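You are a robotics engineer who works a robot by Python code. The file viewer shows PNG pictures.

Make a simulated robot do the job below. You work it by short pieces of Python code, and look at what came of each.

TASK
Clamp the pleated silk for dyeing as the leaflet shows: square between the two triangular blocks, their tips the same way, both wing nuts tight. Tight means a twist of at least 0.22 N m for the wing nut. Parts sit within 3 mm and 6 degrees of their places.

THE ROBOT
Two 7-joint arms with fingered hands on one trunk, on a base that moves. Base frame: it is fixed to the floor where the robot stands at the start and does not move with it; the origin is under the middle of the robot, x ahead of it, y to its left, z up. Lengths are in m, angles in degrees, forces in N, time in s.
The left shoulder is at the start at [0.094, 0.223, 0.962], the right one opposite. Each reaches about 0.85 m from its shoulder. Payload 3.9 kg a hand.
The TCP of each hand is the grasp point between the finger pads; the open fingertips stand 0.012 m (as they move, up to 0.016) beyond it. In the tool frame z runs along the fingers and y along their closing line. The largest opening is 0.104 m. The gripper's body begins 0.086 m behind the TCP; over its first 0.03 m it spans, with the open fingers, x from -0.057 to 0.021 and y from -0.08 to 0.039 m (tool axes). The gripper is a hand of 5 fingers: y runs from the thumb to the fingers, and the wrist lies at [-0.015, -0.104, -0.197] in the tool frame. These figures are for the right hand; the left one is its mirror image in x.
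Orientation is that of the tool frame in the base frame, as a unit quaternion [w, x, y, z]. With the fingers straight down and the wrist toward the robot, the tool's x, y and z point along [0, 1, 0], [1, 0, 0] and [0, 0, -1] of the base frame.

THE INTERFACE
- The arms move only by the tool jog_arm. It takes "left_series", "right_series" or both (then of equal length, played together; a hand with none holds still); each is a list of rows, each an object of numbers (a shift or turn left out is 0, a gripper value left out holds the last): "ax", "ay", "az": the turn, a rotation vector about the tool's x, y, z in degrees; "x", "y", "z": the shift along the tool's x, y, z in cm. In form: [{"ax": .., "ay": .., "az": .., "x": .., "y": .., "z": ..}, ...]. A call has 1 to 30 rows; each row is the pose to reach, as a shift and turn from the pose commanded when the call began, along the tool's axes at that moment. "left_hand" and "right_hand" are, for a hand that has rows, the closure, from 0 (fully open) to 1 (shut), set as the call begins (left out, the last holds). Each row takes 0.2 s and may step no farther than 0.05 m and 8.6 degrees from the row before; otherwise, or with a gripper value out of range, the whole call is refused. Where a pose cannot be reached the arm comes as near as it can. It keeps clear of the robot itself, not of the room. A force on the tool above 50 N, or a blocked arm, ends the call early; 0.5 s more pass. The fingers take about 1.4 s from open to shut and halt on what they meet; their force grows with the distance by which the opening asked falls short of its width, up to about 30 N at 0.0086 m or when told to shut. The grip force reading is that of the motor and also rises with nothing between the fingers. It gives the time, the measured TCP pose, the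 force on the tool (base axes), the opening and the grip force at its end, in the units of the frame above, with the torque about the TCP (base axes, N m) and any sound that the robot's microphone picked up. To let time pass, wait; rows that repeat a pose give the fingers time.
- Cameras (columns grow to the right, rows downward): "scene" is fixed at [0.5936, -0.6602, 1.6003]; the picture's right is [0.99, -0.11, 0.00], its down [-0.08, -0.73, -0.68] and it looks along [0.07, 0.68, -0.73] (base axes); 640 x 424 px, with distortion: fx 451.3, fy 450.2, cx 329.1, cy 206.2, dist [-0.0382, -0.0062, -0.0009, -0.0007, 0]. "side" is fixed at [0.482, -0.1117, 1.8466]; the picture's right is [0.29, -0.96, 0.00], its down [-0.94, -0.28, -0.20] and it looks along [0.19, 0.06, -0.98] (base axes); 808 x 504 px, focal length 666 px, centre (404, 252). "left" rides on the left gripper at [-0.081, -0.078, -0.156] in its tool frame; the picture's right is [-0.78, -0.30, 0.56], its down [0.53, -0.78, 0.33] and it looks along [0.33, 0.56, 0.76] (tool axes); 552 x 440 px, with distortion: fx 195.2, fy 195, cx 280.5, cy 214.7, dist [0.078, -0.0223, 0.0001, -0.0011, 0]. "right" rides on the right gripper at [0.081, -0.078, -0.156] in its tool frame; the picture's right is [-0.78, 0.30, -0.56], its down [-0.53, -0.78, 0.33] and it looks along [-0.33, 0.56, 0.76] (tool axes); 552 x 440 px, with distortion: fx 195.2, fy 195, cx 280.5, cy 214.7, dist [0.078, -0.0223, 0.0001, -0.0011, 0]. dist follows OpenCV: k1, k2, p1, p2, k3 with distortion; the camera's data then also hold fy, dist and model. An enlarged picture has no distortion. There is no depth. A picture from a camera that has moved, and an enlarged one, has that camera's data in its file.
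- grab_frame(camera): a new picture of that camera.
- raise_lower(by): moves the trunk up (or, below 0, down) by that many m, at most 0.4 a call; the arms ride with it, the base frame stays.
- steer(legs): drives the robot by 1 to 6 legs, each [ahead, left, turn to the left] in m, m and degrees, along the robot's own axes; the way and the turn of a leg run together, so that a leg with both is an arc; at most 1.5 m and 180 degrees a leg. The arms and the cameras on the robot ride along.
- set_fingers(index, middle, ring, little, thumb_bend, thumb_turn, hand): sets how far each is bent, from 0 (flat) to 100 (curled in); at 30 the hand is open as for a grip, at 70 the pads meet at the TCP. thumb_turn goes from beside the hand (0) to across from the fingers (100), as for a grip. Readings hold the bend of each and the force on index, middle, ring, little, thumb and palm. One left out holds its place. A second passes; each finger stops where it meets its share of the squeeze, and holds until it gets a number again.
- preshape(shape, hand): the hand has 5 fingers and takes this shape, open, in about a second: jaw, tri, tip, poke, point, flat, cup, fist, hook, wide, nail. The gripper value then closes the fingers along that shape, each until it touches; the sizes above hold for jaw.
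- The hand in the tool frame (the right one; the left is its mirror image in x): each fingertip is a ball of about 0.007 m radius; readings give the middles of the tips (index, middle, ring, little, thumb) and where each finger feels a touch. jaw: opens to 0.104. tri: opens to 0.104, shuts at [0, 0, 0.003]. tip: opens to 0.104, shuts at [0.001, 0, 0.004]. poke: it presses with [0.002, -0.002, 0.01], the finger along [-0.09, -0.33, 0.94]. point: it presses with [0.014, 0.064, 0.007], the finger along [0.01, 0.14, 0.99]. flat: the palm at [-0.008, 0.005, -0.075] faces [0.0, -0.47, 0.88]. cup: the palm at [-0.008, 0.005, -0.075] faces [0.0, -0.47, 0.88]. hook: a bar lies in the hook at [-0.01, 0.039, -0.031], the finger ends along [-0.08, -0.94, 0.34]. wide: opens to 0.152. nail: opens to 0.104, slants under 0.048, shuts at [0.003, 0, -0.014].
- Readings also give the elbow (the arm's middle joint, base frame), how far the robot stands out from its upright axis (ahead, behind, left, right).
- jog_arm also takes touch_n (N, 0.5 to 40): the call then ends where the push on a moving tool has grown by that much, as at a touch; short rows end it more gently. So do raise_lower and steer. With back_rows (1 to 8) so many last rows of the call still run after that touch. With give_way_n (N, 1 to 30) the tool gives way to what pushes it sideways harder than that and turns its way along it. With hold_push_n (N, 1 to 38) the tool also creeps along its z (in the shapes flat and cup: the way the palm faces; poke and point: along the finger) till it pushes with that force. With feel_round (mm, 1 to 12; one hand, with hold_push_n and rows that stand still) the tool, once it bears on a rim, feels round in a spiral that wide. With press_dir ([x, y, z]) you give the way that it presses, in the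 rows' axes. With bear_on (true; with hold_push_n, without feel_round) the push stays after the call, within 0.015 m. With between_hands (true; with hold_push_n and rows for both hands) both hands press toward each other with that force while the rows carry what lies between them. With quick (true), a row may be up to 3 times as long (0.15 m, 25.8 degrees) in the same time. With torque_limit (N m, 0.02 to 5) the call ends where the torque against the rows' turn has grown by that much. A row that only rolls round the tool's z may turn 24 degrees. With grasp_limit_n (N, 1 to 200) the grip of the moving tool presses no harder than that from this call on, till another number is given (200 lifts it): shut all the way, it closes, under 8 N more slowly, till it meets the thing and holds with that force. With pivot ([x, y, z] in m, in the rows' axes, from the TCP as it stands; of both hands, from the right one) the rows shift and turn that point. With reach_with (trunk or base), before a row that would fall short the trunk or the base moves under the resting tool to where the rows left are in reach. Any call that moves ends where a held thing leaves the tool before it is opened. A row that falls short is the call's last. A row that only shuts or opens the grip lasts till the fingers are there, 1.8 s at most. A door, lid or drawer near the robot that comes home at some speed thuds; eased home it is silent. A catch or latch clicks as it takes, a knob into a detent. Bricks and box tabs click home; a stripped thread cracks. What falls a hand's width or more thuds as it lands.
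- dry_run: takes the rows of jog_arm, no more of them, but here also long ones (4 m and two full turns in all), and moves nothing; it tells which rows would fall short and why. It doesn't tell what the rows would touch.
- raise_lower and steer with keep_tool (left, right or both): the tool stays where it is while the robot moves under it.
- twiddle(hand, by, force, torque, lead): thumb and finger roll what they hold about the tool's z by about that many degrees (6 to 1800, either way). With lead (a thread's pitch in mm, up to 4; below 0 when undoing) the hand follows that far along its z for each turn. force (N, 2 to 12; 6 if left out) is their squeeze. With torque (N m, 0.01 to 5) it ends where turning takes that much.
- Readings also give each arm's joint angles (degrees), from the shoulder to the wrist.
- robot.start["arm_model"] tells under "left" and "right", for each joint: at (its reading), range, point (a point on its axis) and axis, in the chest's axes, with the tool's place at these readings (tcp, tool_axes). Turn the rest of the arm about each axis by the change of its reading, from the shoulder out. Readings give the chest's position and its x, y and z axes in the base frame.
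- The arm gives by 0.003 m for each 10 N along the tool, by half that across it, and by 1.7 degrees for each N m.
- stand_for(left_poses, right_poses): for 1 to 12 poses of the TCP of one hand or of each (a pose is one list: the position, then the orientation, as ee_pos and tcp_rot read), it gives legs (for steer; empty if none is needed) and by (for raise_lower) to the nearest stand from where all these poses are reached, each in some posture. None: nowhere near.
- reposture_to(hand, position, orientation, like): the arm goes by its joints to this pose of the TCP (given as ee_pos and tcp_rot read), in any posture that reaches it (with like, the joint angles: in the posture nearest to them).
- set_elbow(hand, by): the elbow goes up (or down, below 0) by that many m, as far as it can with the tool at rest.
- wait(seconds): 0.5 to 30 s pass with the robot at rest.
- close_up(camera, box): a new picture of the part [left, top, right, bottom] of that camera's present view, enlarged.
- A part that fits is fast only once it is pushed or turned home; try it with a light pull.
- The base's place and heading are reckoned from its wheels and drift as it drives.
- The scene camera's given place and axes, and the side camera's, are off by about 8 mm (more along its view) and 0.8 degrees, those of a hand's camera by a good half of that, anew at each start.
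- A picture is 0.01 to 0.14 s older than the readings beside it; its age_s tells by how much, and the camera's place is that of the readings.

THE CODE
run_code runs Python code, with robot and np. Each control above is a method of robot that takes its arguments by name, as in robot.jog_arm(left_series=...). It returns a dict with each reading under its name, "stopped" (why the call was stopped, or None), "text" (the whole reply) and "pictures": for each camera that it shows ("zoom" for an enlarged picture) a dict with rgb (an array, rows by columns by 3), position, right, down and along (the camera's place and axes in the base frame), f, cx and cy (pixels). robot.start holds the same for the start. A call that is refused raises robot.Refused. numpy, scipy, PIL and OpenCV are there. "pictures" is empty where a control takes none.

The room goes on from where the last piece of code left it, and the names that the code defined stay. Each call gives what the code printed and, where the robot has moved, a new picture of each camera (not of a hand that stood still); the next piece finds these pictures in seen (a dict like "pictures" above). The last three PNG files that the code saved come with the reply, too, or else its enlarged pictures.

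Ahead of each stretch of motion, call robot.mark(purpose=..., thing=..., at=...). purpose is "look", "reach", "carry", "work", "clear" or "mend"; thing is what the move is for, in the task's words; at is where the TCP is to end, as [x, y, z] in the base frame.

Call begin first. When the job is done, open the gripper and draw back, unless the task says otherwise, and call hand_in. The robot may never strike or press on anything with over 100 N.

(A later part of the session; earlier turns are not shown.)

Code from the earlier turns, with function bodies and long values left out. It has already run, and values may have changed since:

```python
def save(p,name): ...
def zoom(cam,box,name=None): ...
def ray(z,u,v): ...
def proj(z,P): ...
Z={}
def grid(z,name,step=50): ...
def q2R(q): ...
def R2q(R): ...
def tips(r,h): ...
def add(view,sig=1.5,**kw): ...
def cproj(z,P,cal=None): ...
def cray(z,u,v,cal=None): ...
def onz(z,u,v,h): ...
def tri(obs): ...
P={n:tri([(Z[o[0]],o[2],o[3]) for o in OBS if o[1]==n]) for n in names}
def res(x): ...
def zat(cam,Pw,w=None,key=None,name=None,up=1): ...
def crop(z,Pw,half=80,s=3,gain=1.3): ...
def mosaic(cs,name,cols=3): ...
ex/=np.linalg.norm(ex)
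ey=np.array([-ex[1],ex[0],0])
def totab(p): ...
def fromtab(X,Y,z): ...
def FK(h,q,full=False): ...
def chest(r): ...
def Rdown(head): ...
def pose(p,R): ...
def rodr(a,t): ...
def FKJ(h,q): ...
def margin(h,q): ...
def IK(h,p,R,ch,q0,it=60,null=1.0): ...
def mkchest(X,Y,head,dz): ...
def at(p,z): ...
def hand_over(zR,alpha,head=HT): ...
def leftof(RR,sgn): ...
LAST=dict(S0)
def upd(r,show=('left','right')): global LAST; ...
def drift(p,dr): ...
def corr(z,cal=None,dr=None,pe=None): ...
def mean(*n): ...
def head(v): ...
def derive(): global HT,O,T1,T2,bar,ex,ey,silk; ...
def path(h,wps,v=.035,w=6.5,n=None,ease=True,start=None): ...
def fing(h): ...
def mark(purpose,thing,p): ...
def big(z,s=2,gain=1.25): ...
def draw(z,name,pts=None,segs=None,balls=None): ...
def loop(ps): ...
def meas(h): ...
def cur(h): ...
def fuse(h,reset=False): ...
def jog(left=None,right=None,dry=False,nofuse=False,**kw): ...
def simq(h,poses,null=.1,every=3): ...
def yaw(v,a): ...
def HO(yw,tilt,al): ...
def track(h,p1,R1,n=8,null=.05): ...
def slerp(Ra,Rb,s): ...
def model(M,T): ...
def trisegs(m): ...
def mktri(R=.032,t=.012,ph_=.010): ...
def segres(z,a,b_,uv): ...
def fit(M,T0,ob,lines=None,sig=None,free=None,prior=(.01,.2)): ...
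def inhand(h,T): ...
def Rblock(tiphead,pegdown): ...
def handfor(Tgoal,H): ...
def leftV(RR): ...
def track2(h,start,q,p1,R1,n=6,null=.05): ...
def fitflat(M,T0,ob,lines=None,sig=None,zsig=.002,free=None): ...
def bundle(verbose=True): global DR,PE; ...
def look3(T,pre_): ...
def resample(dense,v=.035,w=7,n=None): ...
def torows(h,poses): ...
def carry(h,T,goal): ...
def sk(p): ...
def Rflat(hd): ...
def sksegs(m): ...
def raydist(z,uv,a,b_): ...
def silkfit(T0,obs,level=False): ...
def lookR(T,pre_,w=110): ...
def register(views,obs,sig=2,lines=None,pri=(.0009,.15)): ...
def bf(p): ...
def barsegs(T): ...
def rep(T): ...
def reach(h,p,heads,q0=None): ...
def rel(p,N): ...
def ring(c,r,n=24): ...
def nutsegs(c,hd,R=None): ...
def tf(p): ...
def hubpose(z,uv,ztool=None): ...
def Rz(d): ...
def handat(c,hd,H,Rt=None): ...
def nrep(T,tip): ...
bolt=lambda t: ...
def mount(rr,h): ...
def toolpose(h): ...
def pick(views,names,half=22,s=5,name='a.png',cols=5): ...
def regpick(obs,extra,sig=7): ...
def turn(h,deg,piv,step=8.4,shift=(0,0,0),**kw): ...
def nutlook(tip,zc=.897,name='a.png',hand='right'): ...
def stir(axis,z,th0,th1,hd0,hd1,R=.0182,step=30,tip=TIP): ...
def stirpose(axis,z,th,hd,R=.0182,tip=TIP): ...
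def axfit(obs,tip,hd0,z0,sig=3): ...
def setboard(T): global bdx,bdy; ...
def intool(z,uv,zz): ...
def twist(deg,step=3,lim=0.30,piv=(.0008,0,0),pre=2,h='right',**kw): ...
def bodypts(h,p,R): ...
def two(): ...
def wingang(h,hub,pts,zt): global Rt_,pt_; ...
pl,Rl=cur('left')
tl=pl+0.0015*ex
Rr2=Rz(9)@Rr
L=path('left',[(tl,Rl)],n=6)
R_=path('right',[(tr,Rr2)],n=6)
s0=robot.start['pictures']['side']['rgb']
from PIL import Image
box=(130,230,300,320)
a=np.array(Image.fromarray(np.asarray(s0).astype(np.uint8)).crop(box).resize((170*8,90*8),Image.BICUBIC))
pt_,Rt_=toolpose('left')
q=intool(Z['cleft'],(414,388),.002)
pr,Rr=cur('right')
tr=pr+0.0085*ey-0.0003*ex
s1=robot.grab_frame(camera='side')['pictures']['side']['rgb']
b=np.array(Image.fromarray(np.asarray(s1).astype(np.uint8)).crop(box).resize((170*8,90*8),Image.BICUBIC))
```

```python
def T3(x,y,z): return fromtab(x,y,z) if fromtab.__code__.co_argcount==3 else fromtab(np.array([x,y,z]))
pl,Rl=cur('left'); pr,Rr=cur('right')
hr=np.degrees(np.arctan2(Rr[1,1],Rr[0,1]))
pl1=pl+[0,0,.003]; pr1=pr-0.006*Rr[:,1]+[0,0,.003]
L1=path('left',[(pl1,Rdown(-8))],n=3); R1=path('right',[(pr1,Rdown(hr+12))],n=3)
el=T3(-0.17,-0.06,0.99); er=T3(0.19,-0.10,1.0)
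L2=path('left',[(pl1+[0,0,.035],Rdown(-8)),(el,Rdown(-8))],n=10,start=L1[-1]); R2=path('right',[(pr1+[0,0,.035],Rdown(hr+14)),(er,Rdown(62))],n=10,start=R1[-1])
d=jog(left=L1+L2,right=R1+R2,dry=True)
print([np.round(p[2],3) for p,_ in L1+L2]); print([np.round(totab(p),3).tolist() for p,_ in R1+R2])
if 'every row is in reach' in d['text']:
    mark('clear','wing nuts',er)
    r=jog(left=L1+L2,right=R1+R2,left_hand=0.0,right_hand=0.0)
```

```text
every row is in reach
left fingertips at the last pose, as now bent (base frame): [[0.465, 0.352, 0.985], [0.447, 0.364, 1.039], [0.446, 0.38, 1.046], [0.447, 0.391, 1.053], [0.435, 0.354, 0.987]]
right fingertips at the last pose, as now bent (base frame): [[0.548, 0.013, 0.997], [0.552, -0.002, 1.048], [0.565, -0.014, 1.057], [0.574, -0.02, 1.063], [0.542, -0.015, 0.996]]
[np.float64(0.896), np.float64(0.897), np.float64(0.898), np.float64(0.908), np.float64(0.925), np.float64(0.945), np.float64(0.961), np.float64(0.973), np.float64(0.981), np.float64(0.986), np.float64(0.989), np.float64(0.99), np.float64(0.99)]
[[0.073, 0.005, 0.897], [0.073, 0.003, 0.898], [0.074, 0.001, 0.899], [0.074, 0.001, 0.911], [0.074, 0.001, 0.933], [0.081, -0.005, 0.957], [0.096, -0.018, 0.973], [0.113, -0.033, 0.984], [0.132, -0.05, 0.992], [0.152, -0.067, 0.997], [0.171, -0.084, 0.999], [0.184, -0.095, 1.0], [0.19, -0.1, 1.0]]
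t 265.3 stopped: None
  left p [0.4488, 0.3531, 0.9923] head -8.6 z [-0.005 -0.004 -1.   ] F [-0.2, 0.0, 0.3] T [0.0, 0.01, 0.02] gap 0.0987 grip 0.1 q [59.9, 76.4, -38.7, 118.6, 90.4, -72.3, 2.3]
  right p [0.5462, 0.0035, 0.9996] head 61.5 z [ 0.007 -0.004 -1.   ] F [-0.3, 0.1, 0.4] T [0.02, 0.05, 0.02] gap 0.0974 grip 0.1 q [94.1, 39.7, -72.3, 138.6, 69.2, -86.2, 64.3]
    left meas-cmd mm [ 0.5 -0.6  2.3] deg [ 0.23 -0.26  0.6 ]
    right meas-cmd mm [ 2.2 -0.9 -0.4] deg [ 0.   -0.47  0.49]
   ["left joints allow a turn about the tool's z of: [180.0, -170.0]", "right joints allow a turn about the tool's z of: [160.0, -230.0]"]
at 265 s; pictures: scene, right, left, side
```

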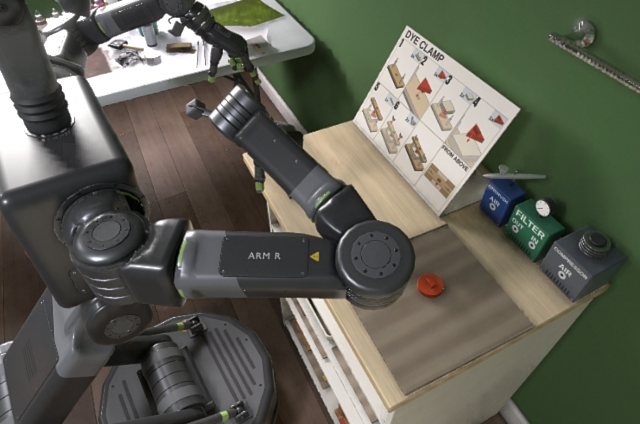

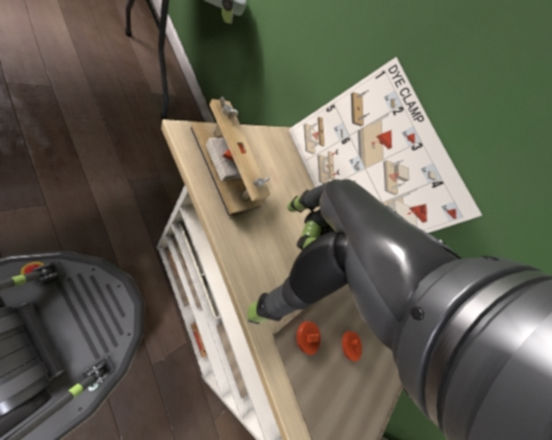

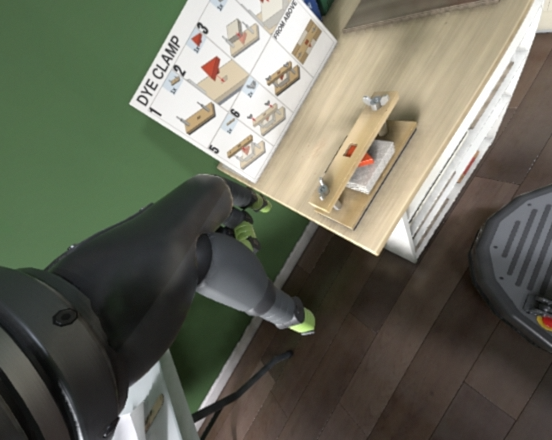

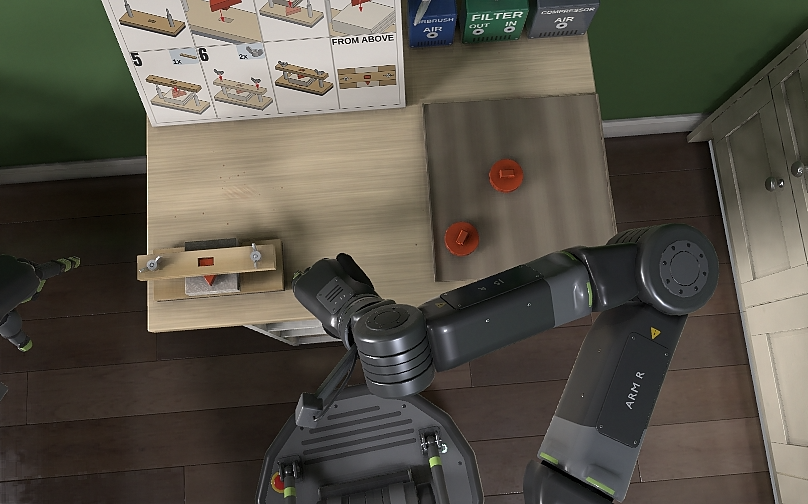

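```python
c=T3(0,0,.86)
ims=[]
for cam,w in (('side',170),('left',150),('right',150)):
    z=zat(cam,c,w=w,key='fin'+cam); ims.append(draw(big(z,1,1.25),None,pts=[]))
z=robot.close_up(camera='side',box=[255,0,415,110])['pictures']['zoom']; ims.append(draw(big(z,1,1.0),None,pts=[]))
mosaic(ims,'a.png',2)
s1=robot.grab_frame(camera='side')['pictures']['side']['rgb']
b=np.array(Image.fromarray(np.asarray(s1).astype(np.uint8)).crop(box).resize((170*8,90*8),Image.BICUBIC))
Image.fromarray(np.vstack([a,b])).save('b.png')
Image.fromarray(np.vstack([np.asarray(s0),np.asarray(s1)]).astype(np.uint8)).save('c.png')
```

```text
at 269 s; pictures: a.png, b.png, c.png
```

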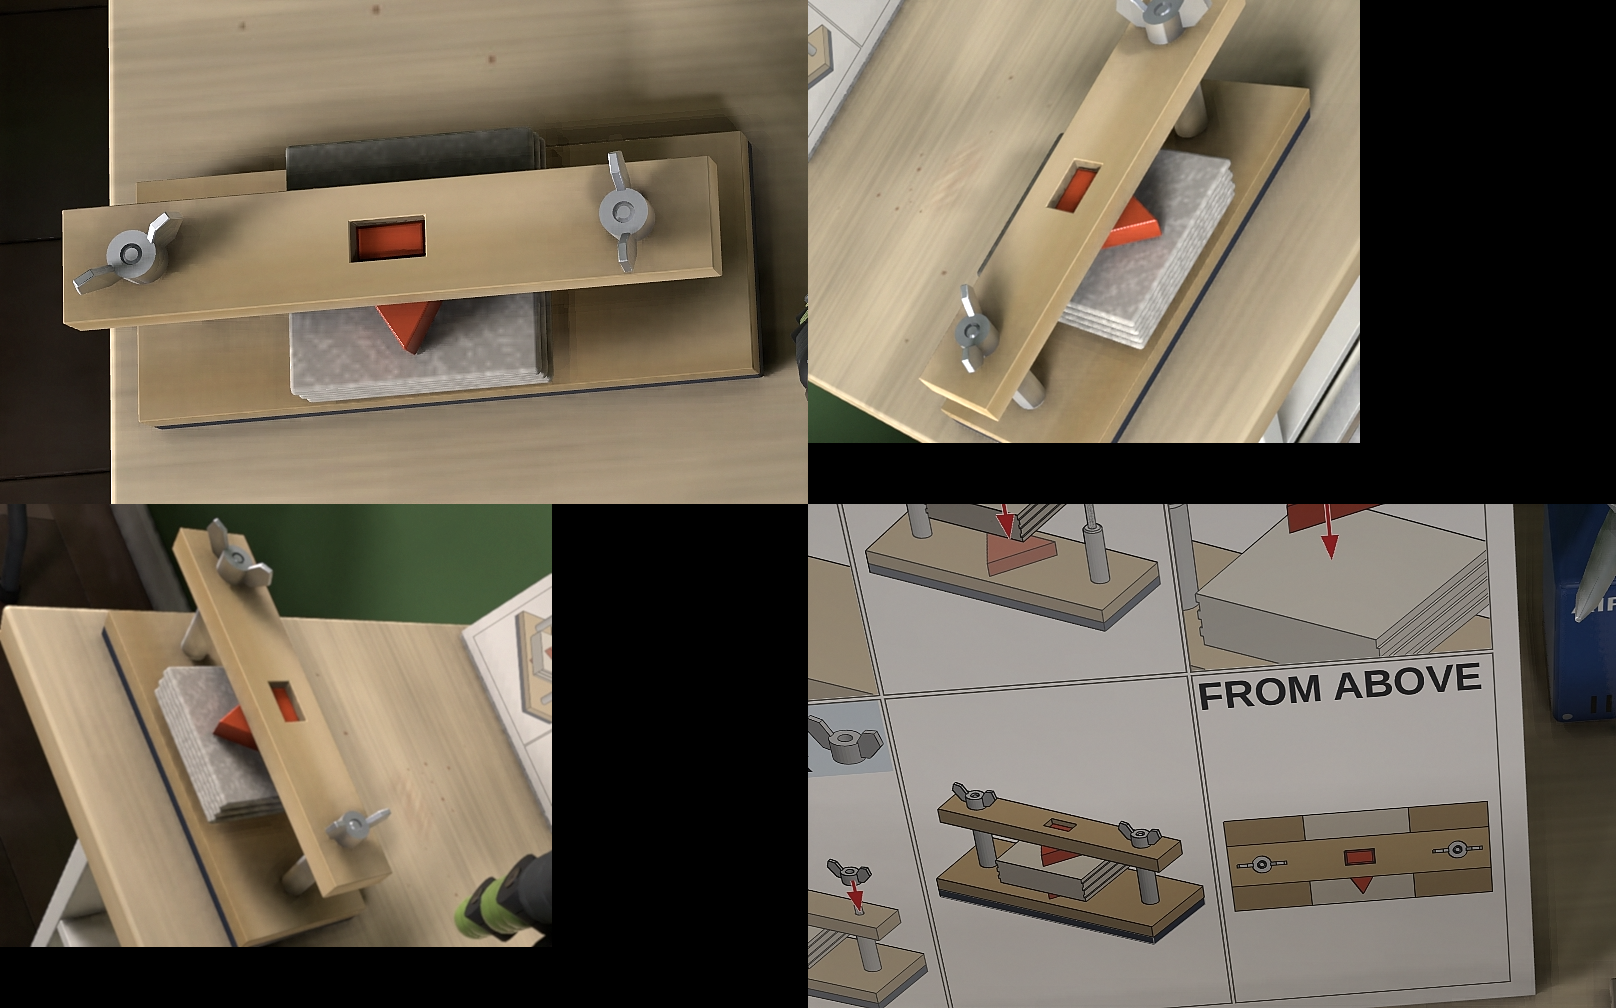

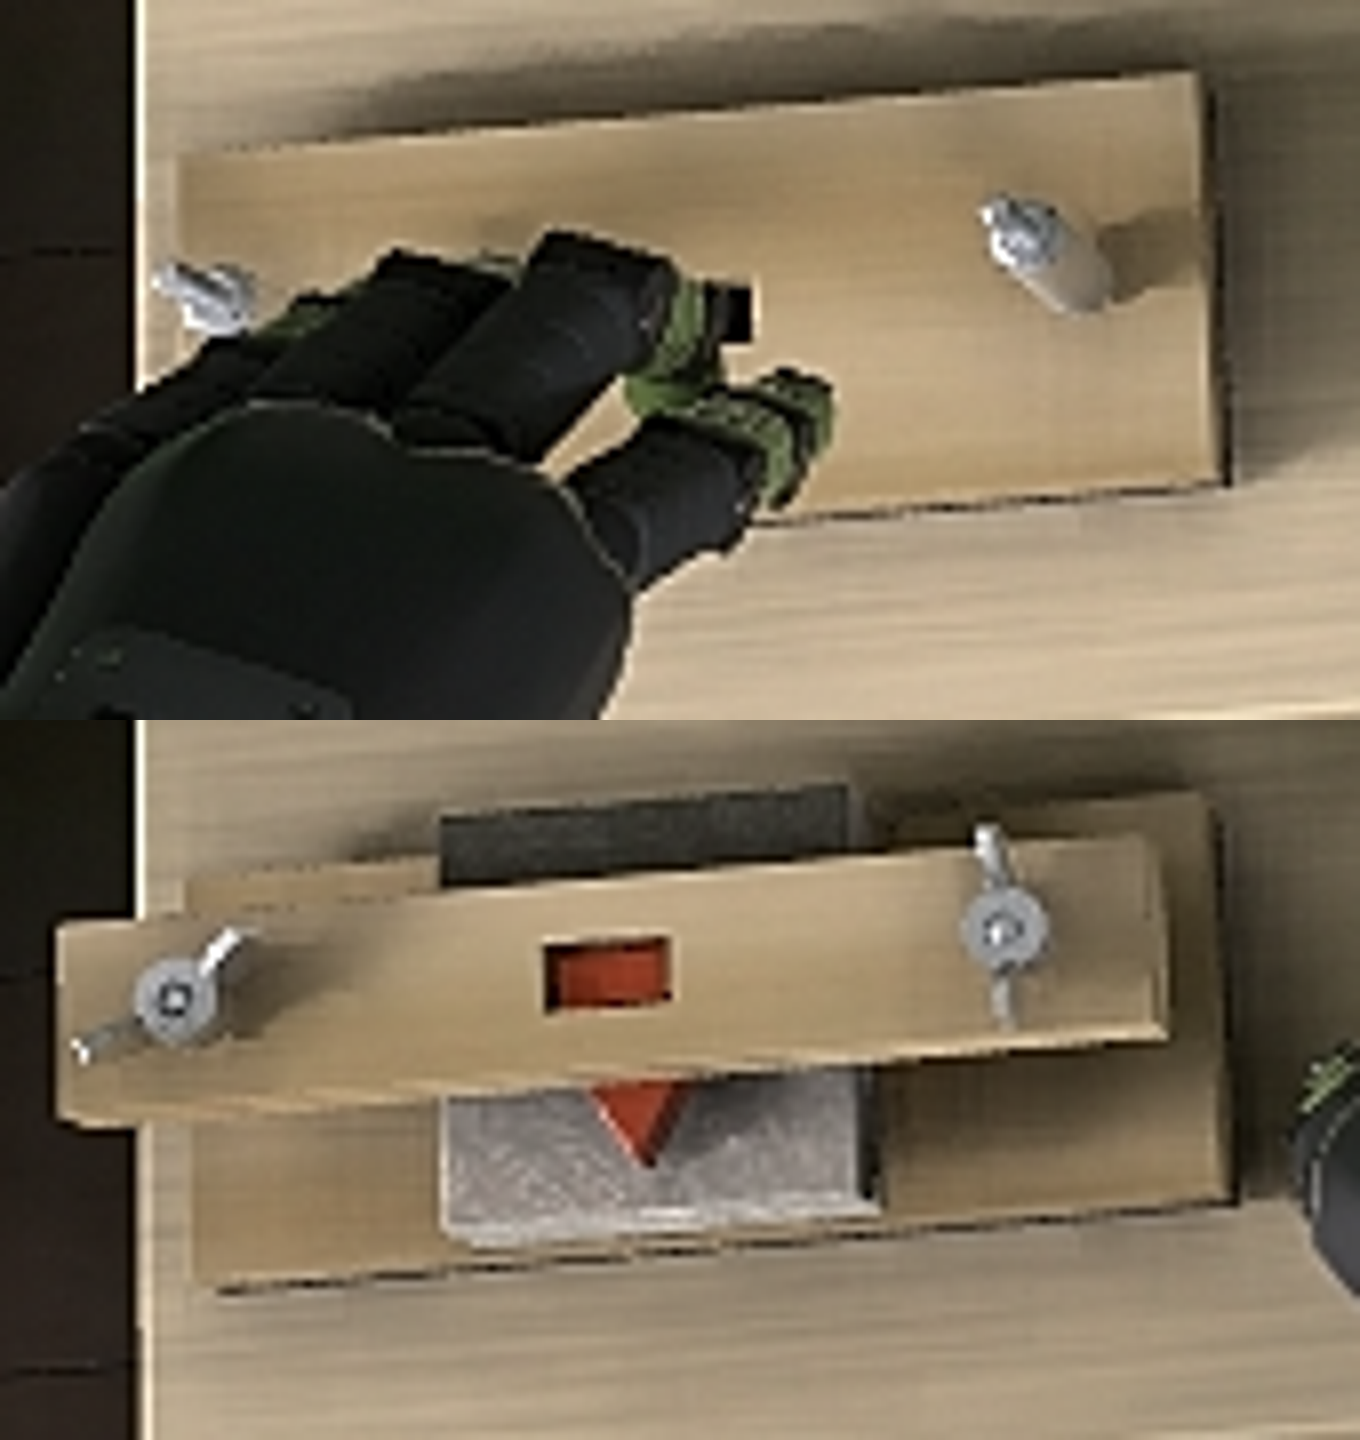

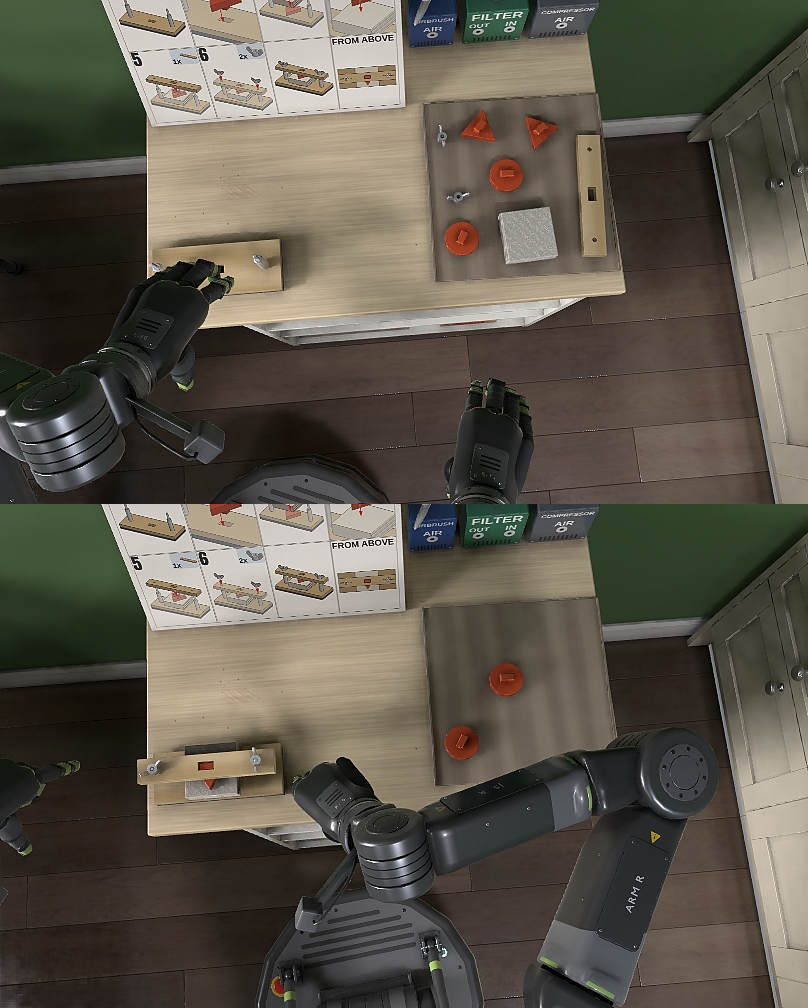

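```python
def hd(v): return np.degrees(np.arctan2(v[1],v[0]))
z=zat('side',T3(0.075,0,.895),w=134,key='fr'); cr=crop(z,T3(0.076,0,.895),half=95,s=4,gain=1.4); Z['fr_c']=cr
z=zat('side',T3(-0.075,0,.895),w=134,key='fl'); cl=crop(z,T3(-0.074,0,.895),half=95,s=4,gain=1.4); Z['fl_c']=cl
mosaic([draw(cl,None,pts=[]),draw(cr,None,pts=[]),draw(Z['cright'],None,pts=[])],'a.png',2)
zc=dict(Z['cright']); zc['grp']=None
def W(uv,zz):
    p,d=cray(zc,*uv); return p+d*(zz-p[2])/d[2]
hub=W((397,396),.8927)
for nm,hand,rel in (('twist1',35.5,(109,-119)),('twist2',23.5,(102,-128)),('slide1',32.2,(106,-126)),('slide2',35.1,(108,-128))):
    w=W((397+rel[0],396+rel[1]),.8999)-hub
    print(nm,'r',np.hypot(*w[:2]).round(4),'nut heading %.1f'%(hd(w)-35.1+hand))
```

```text
twist1 r 0.0113 nut heading 23.4
twist2 r 0.0115 nut heading 16.1
slide1 r 0.0116 nut heading 22.8
slide2 r 0.0119 nut heading 25.4
at 272 s; pictures: a.png
```

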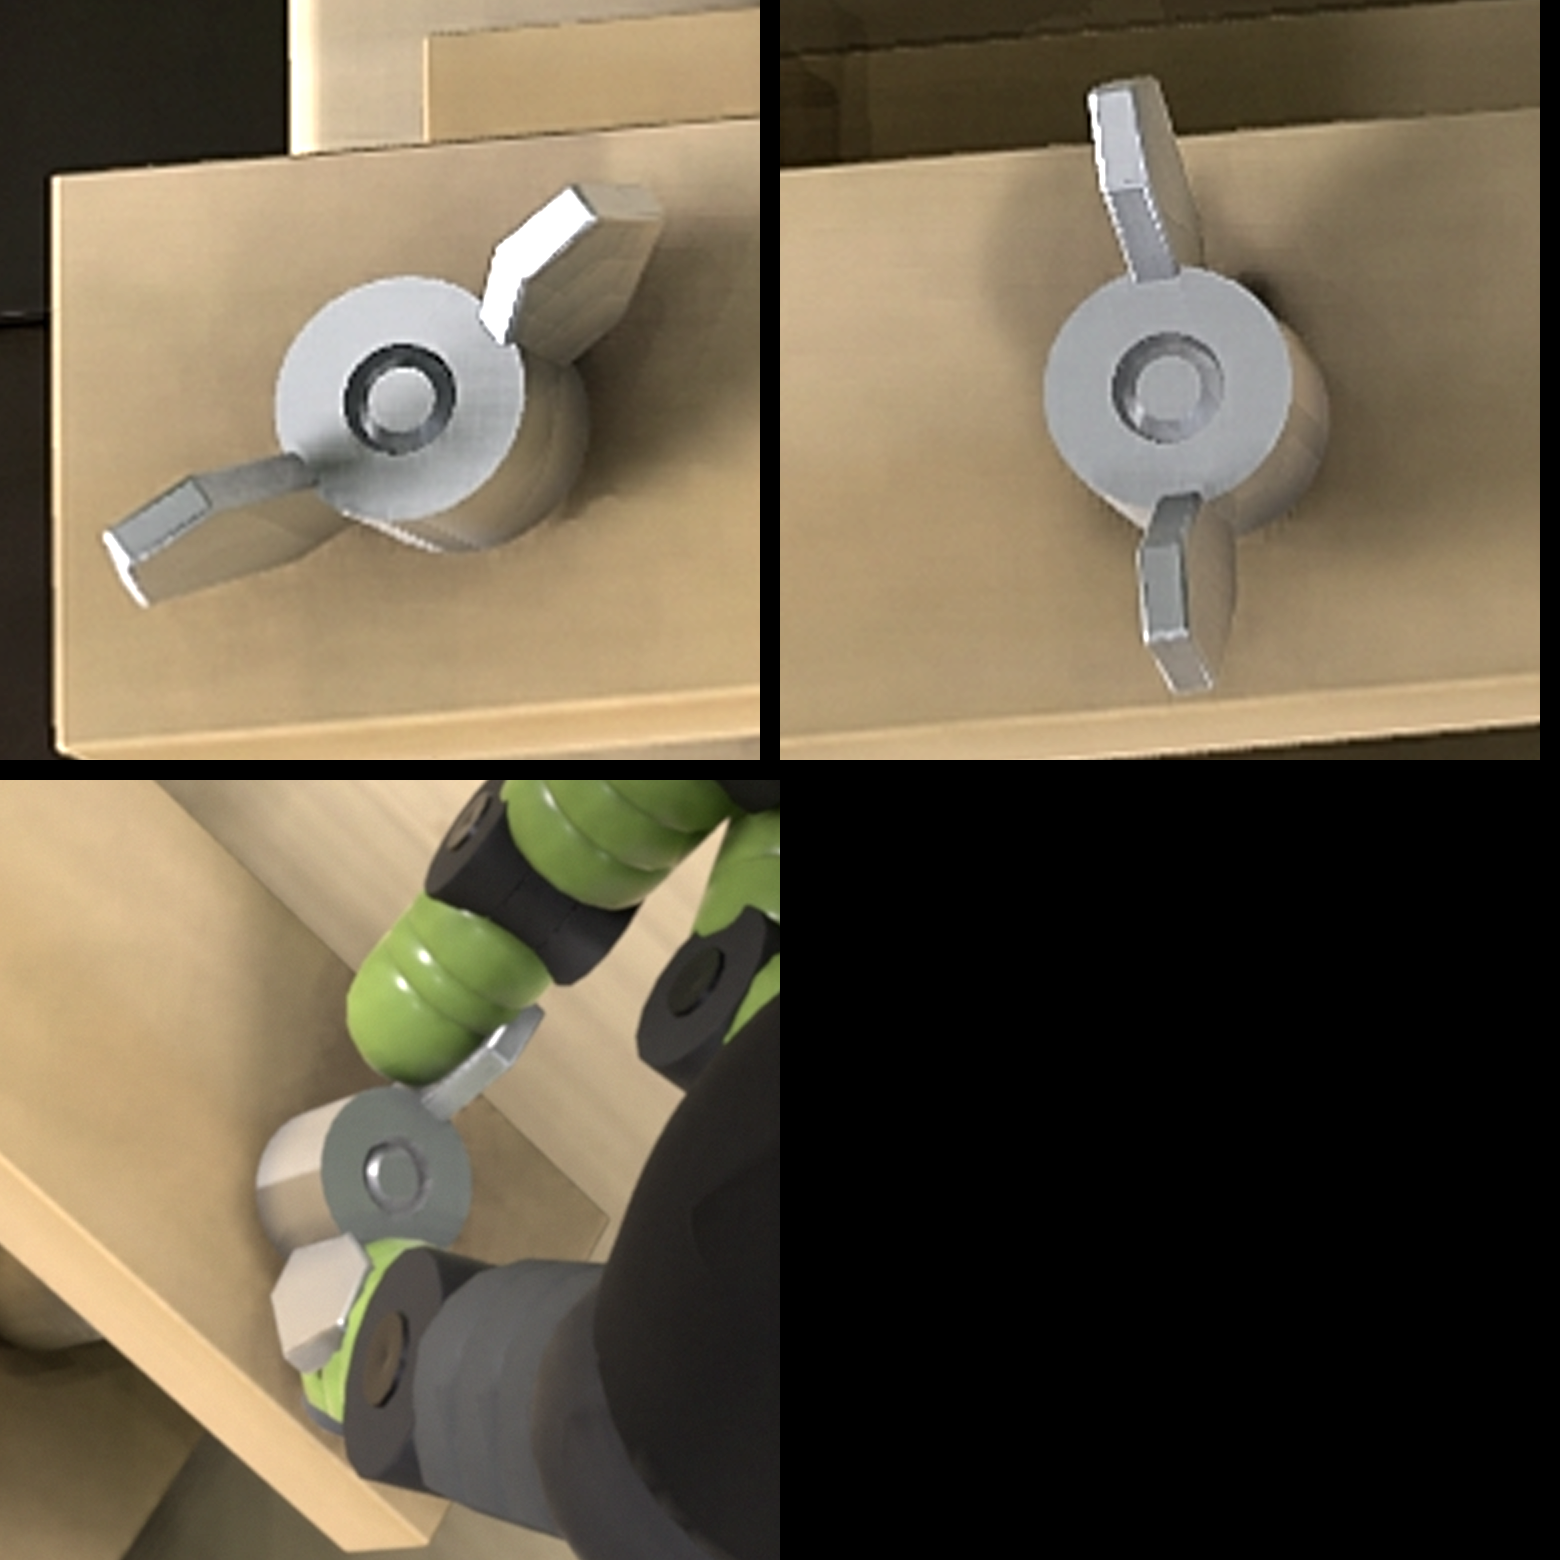

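```python
cr=Z['fr_c']; cl=Z['fl_c']
print('right wing %.1f'%hd(onz(cr,332,92,.9005)-onz(cr,385,636,.9005)),'  inner %.1f'%hd(onz(cr,345,190,.8999)-onz(cr,381,545,.8999)))
print('left wing %.1f'%hd(onz(cl,585,203,.9005)-onz(cl,120,545,.9005)))
print('bar edge %.1f (start -68.3)'%hd(onz(cr,758,107,.882)-onz(cl,56,176,.882)))
print('bolts',totab(onz(cl,400,398,.8927)),totab(onz(cr,388,389,.8927)))
```

```text
right wing 24.9   inner 25.1
left wing -34.6
bar edge -68.1 (start -68.3)
bolts [-0.0738 -0.0004  0.8927] [0.0759 0.0001 0.8927]
at 272 s; pictures: none, as the robot has not moved
```

Request:
hand_in()

```text
Handed in.
```

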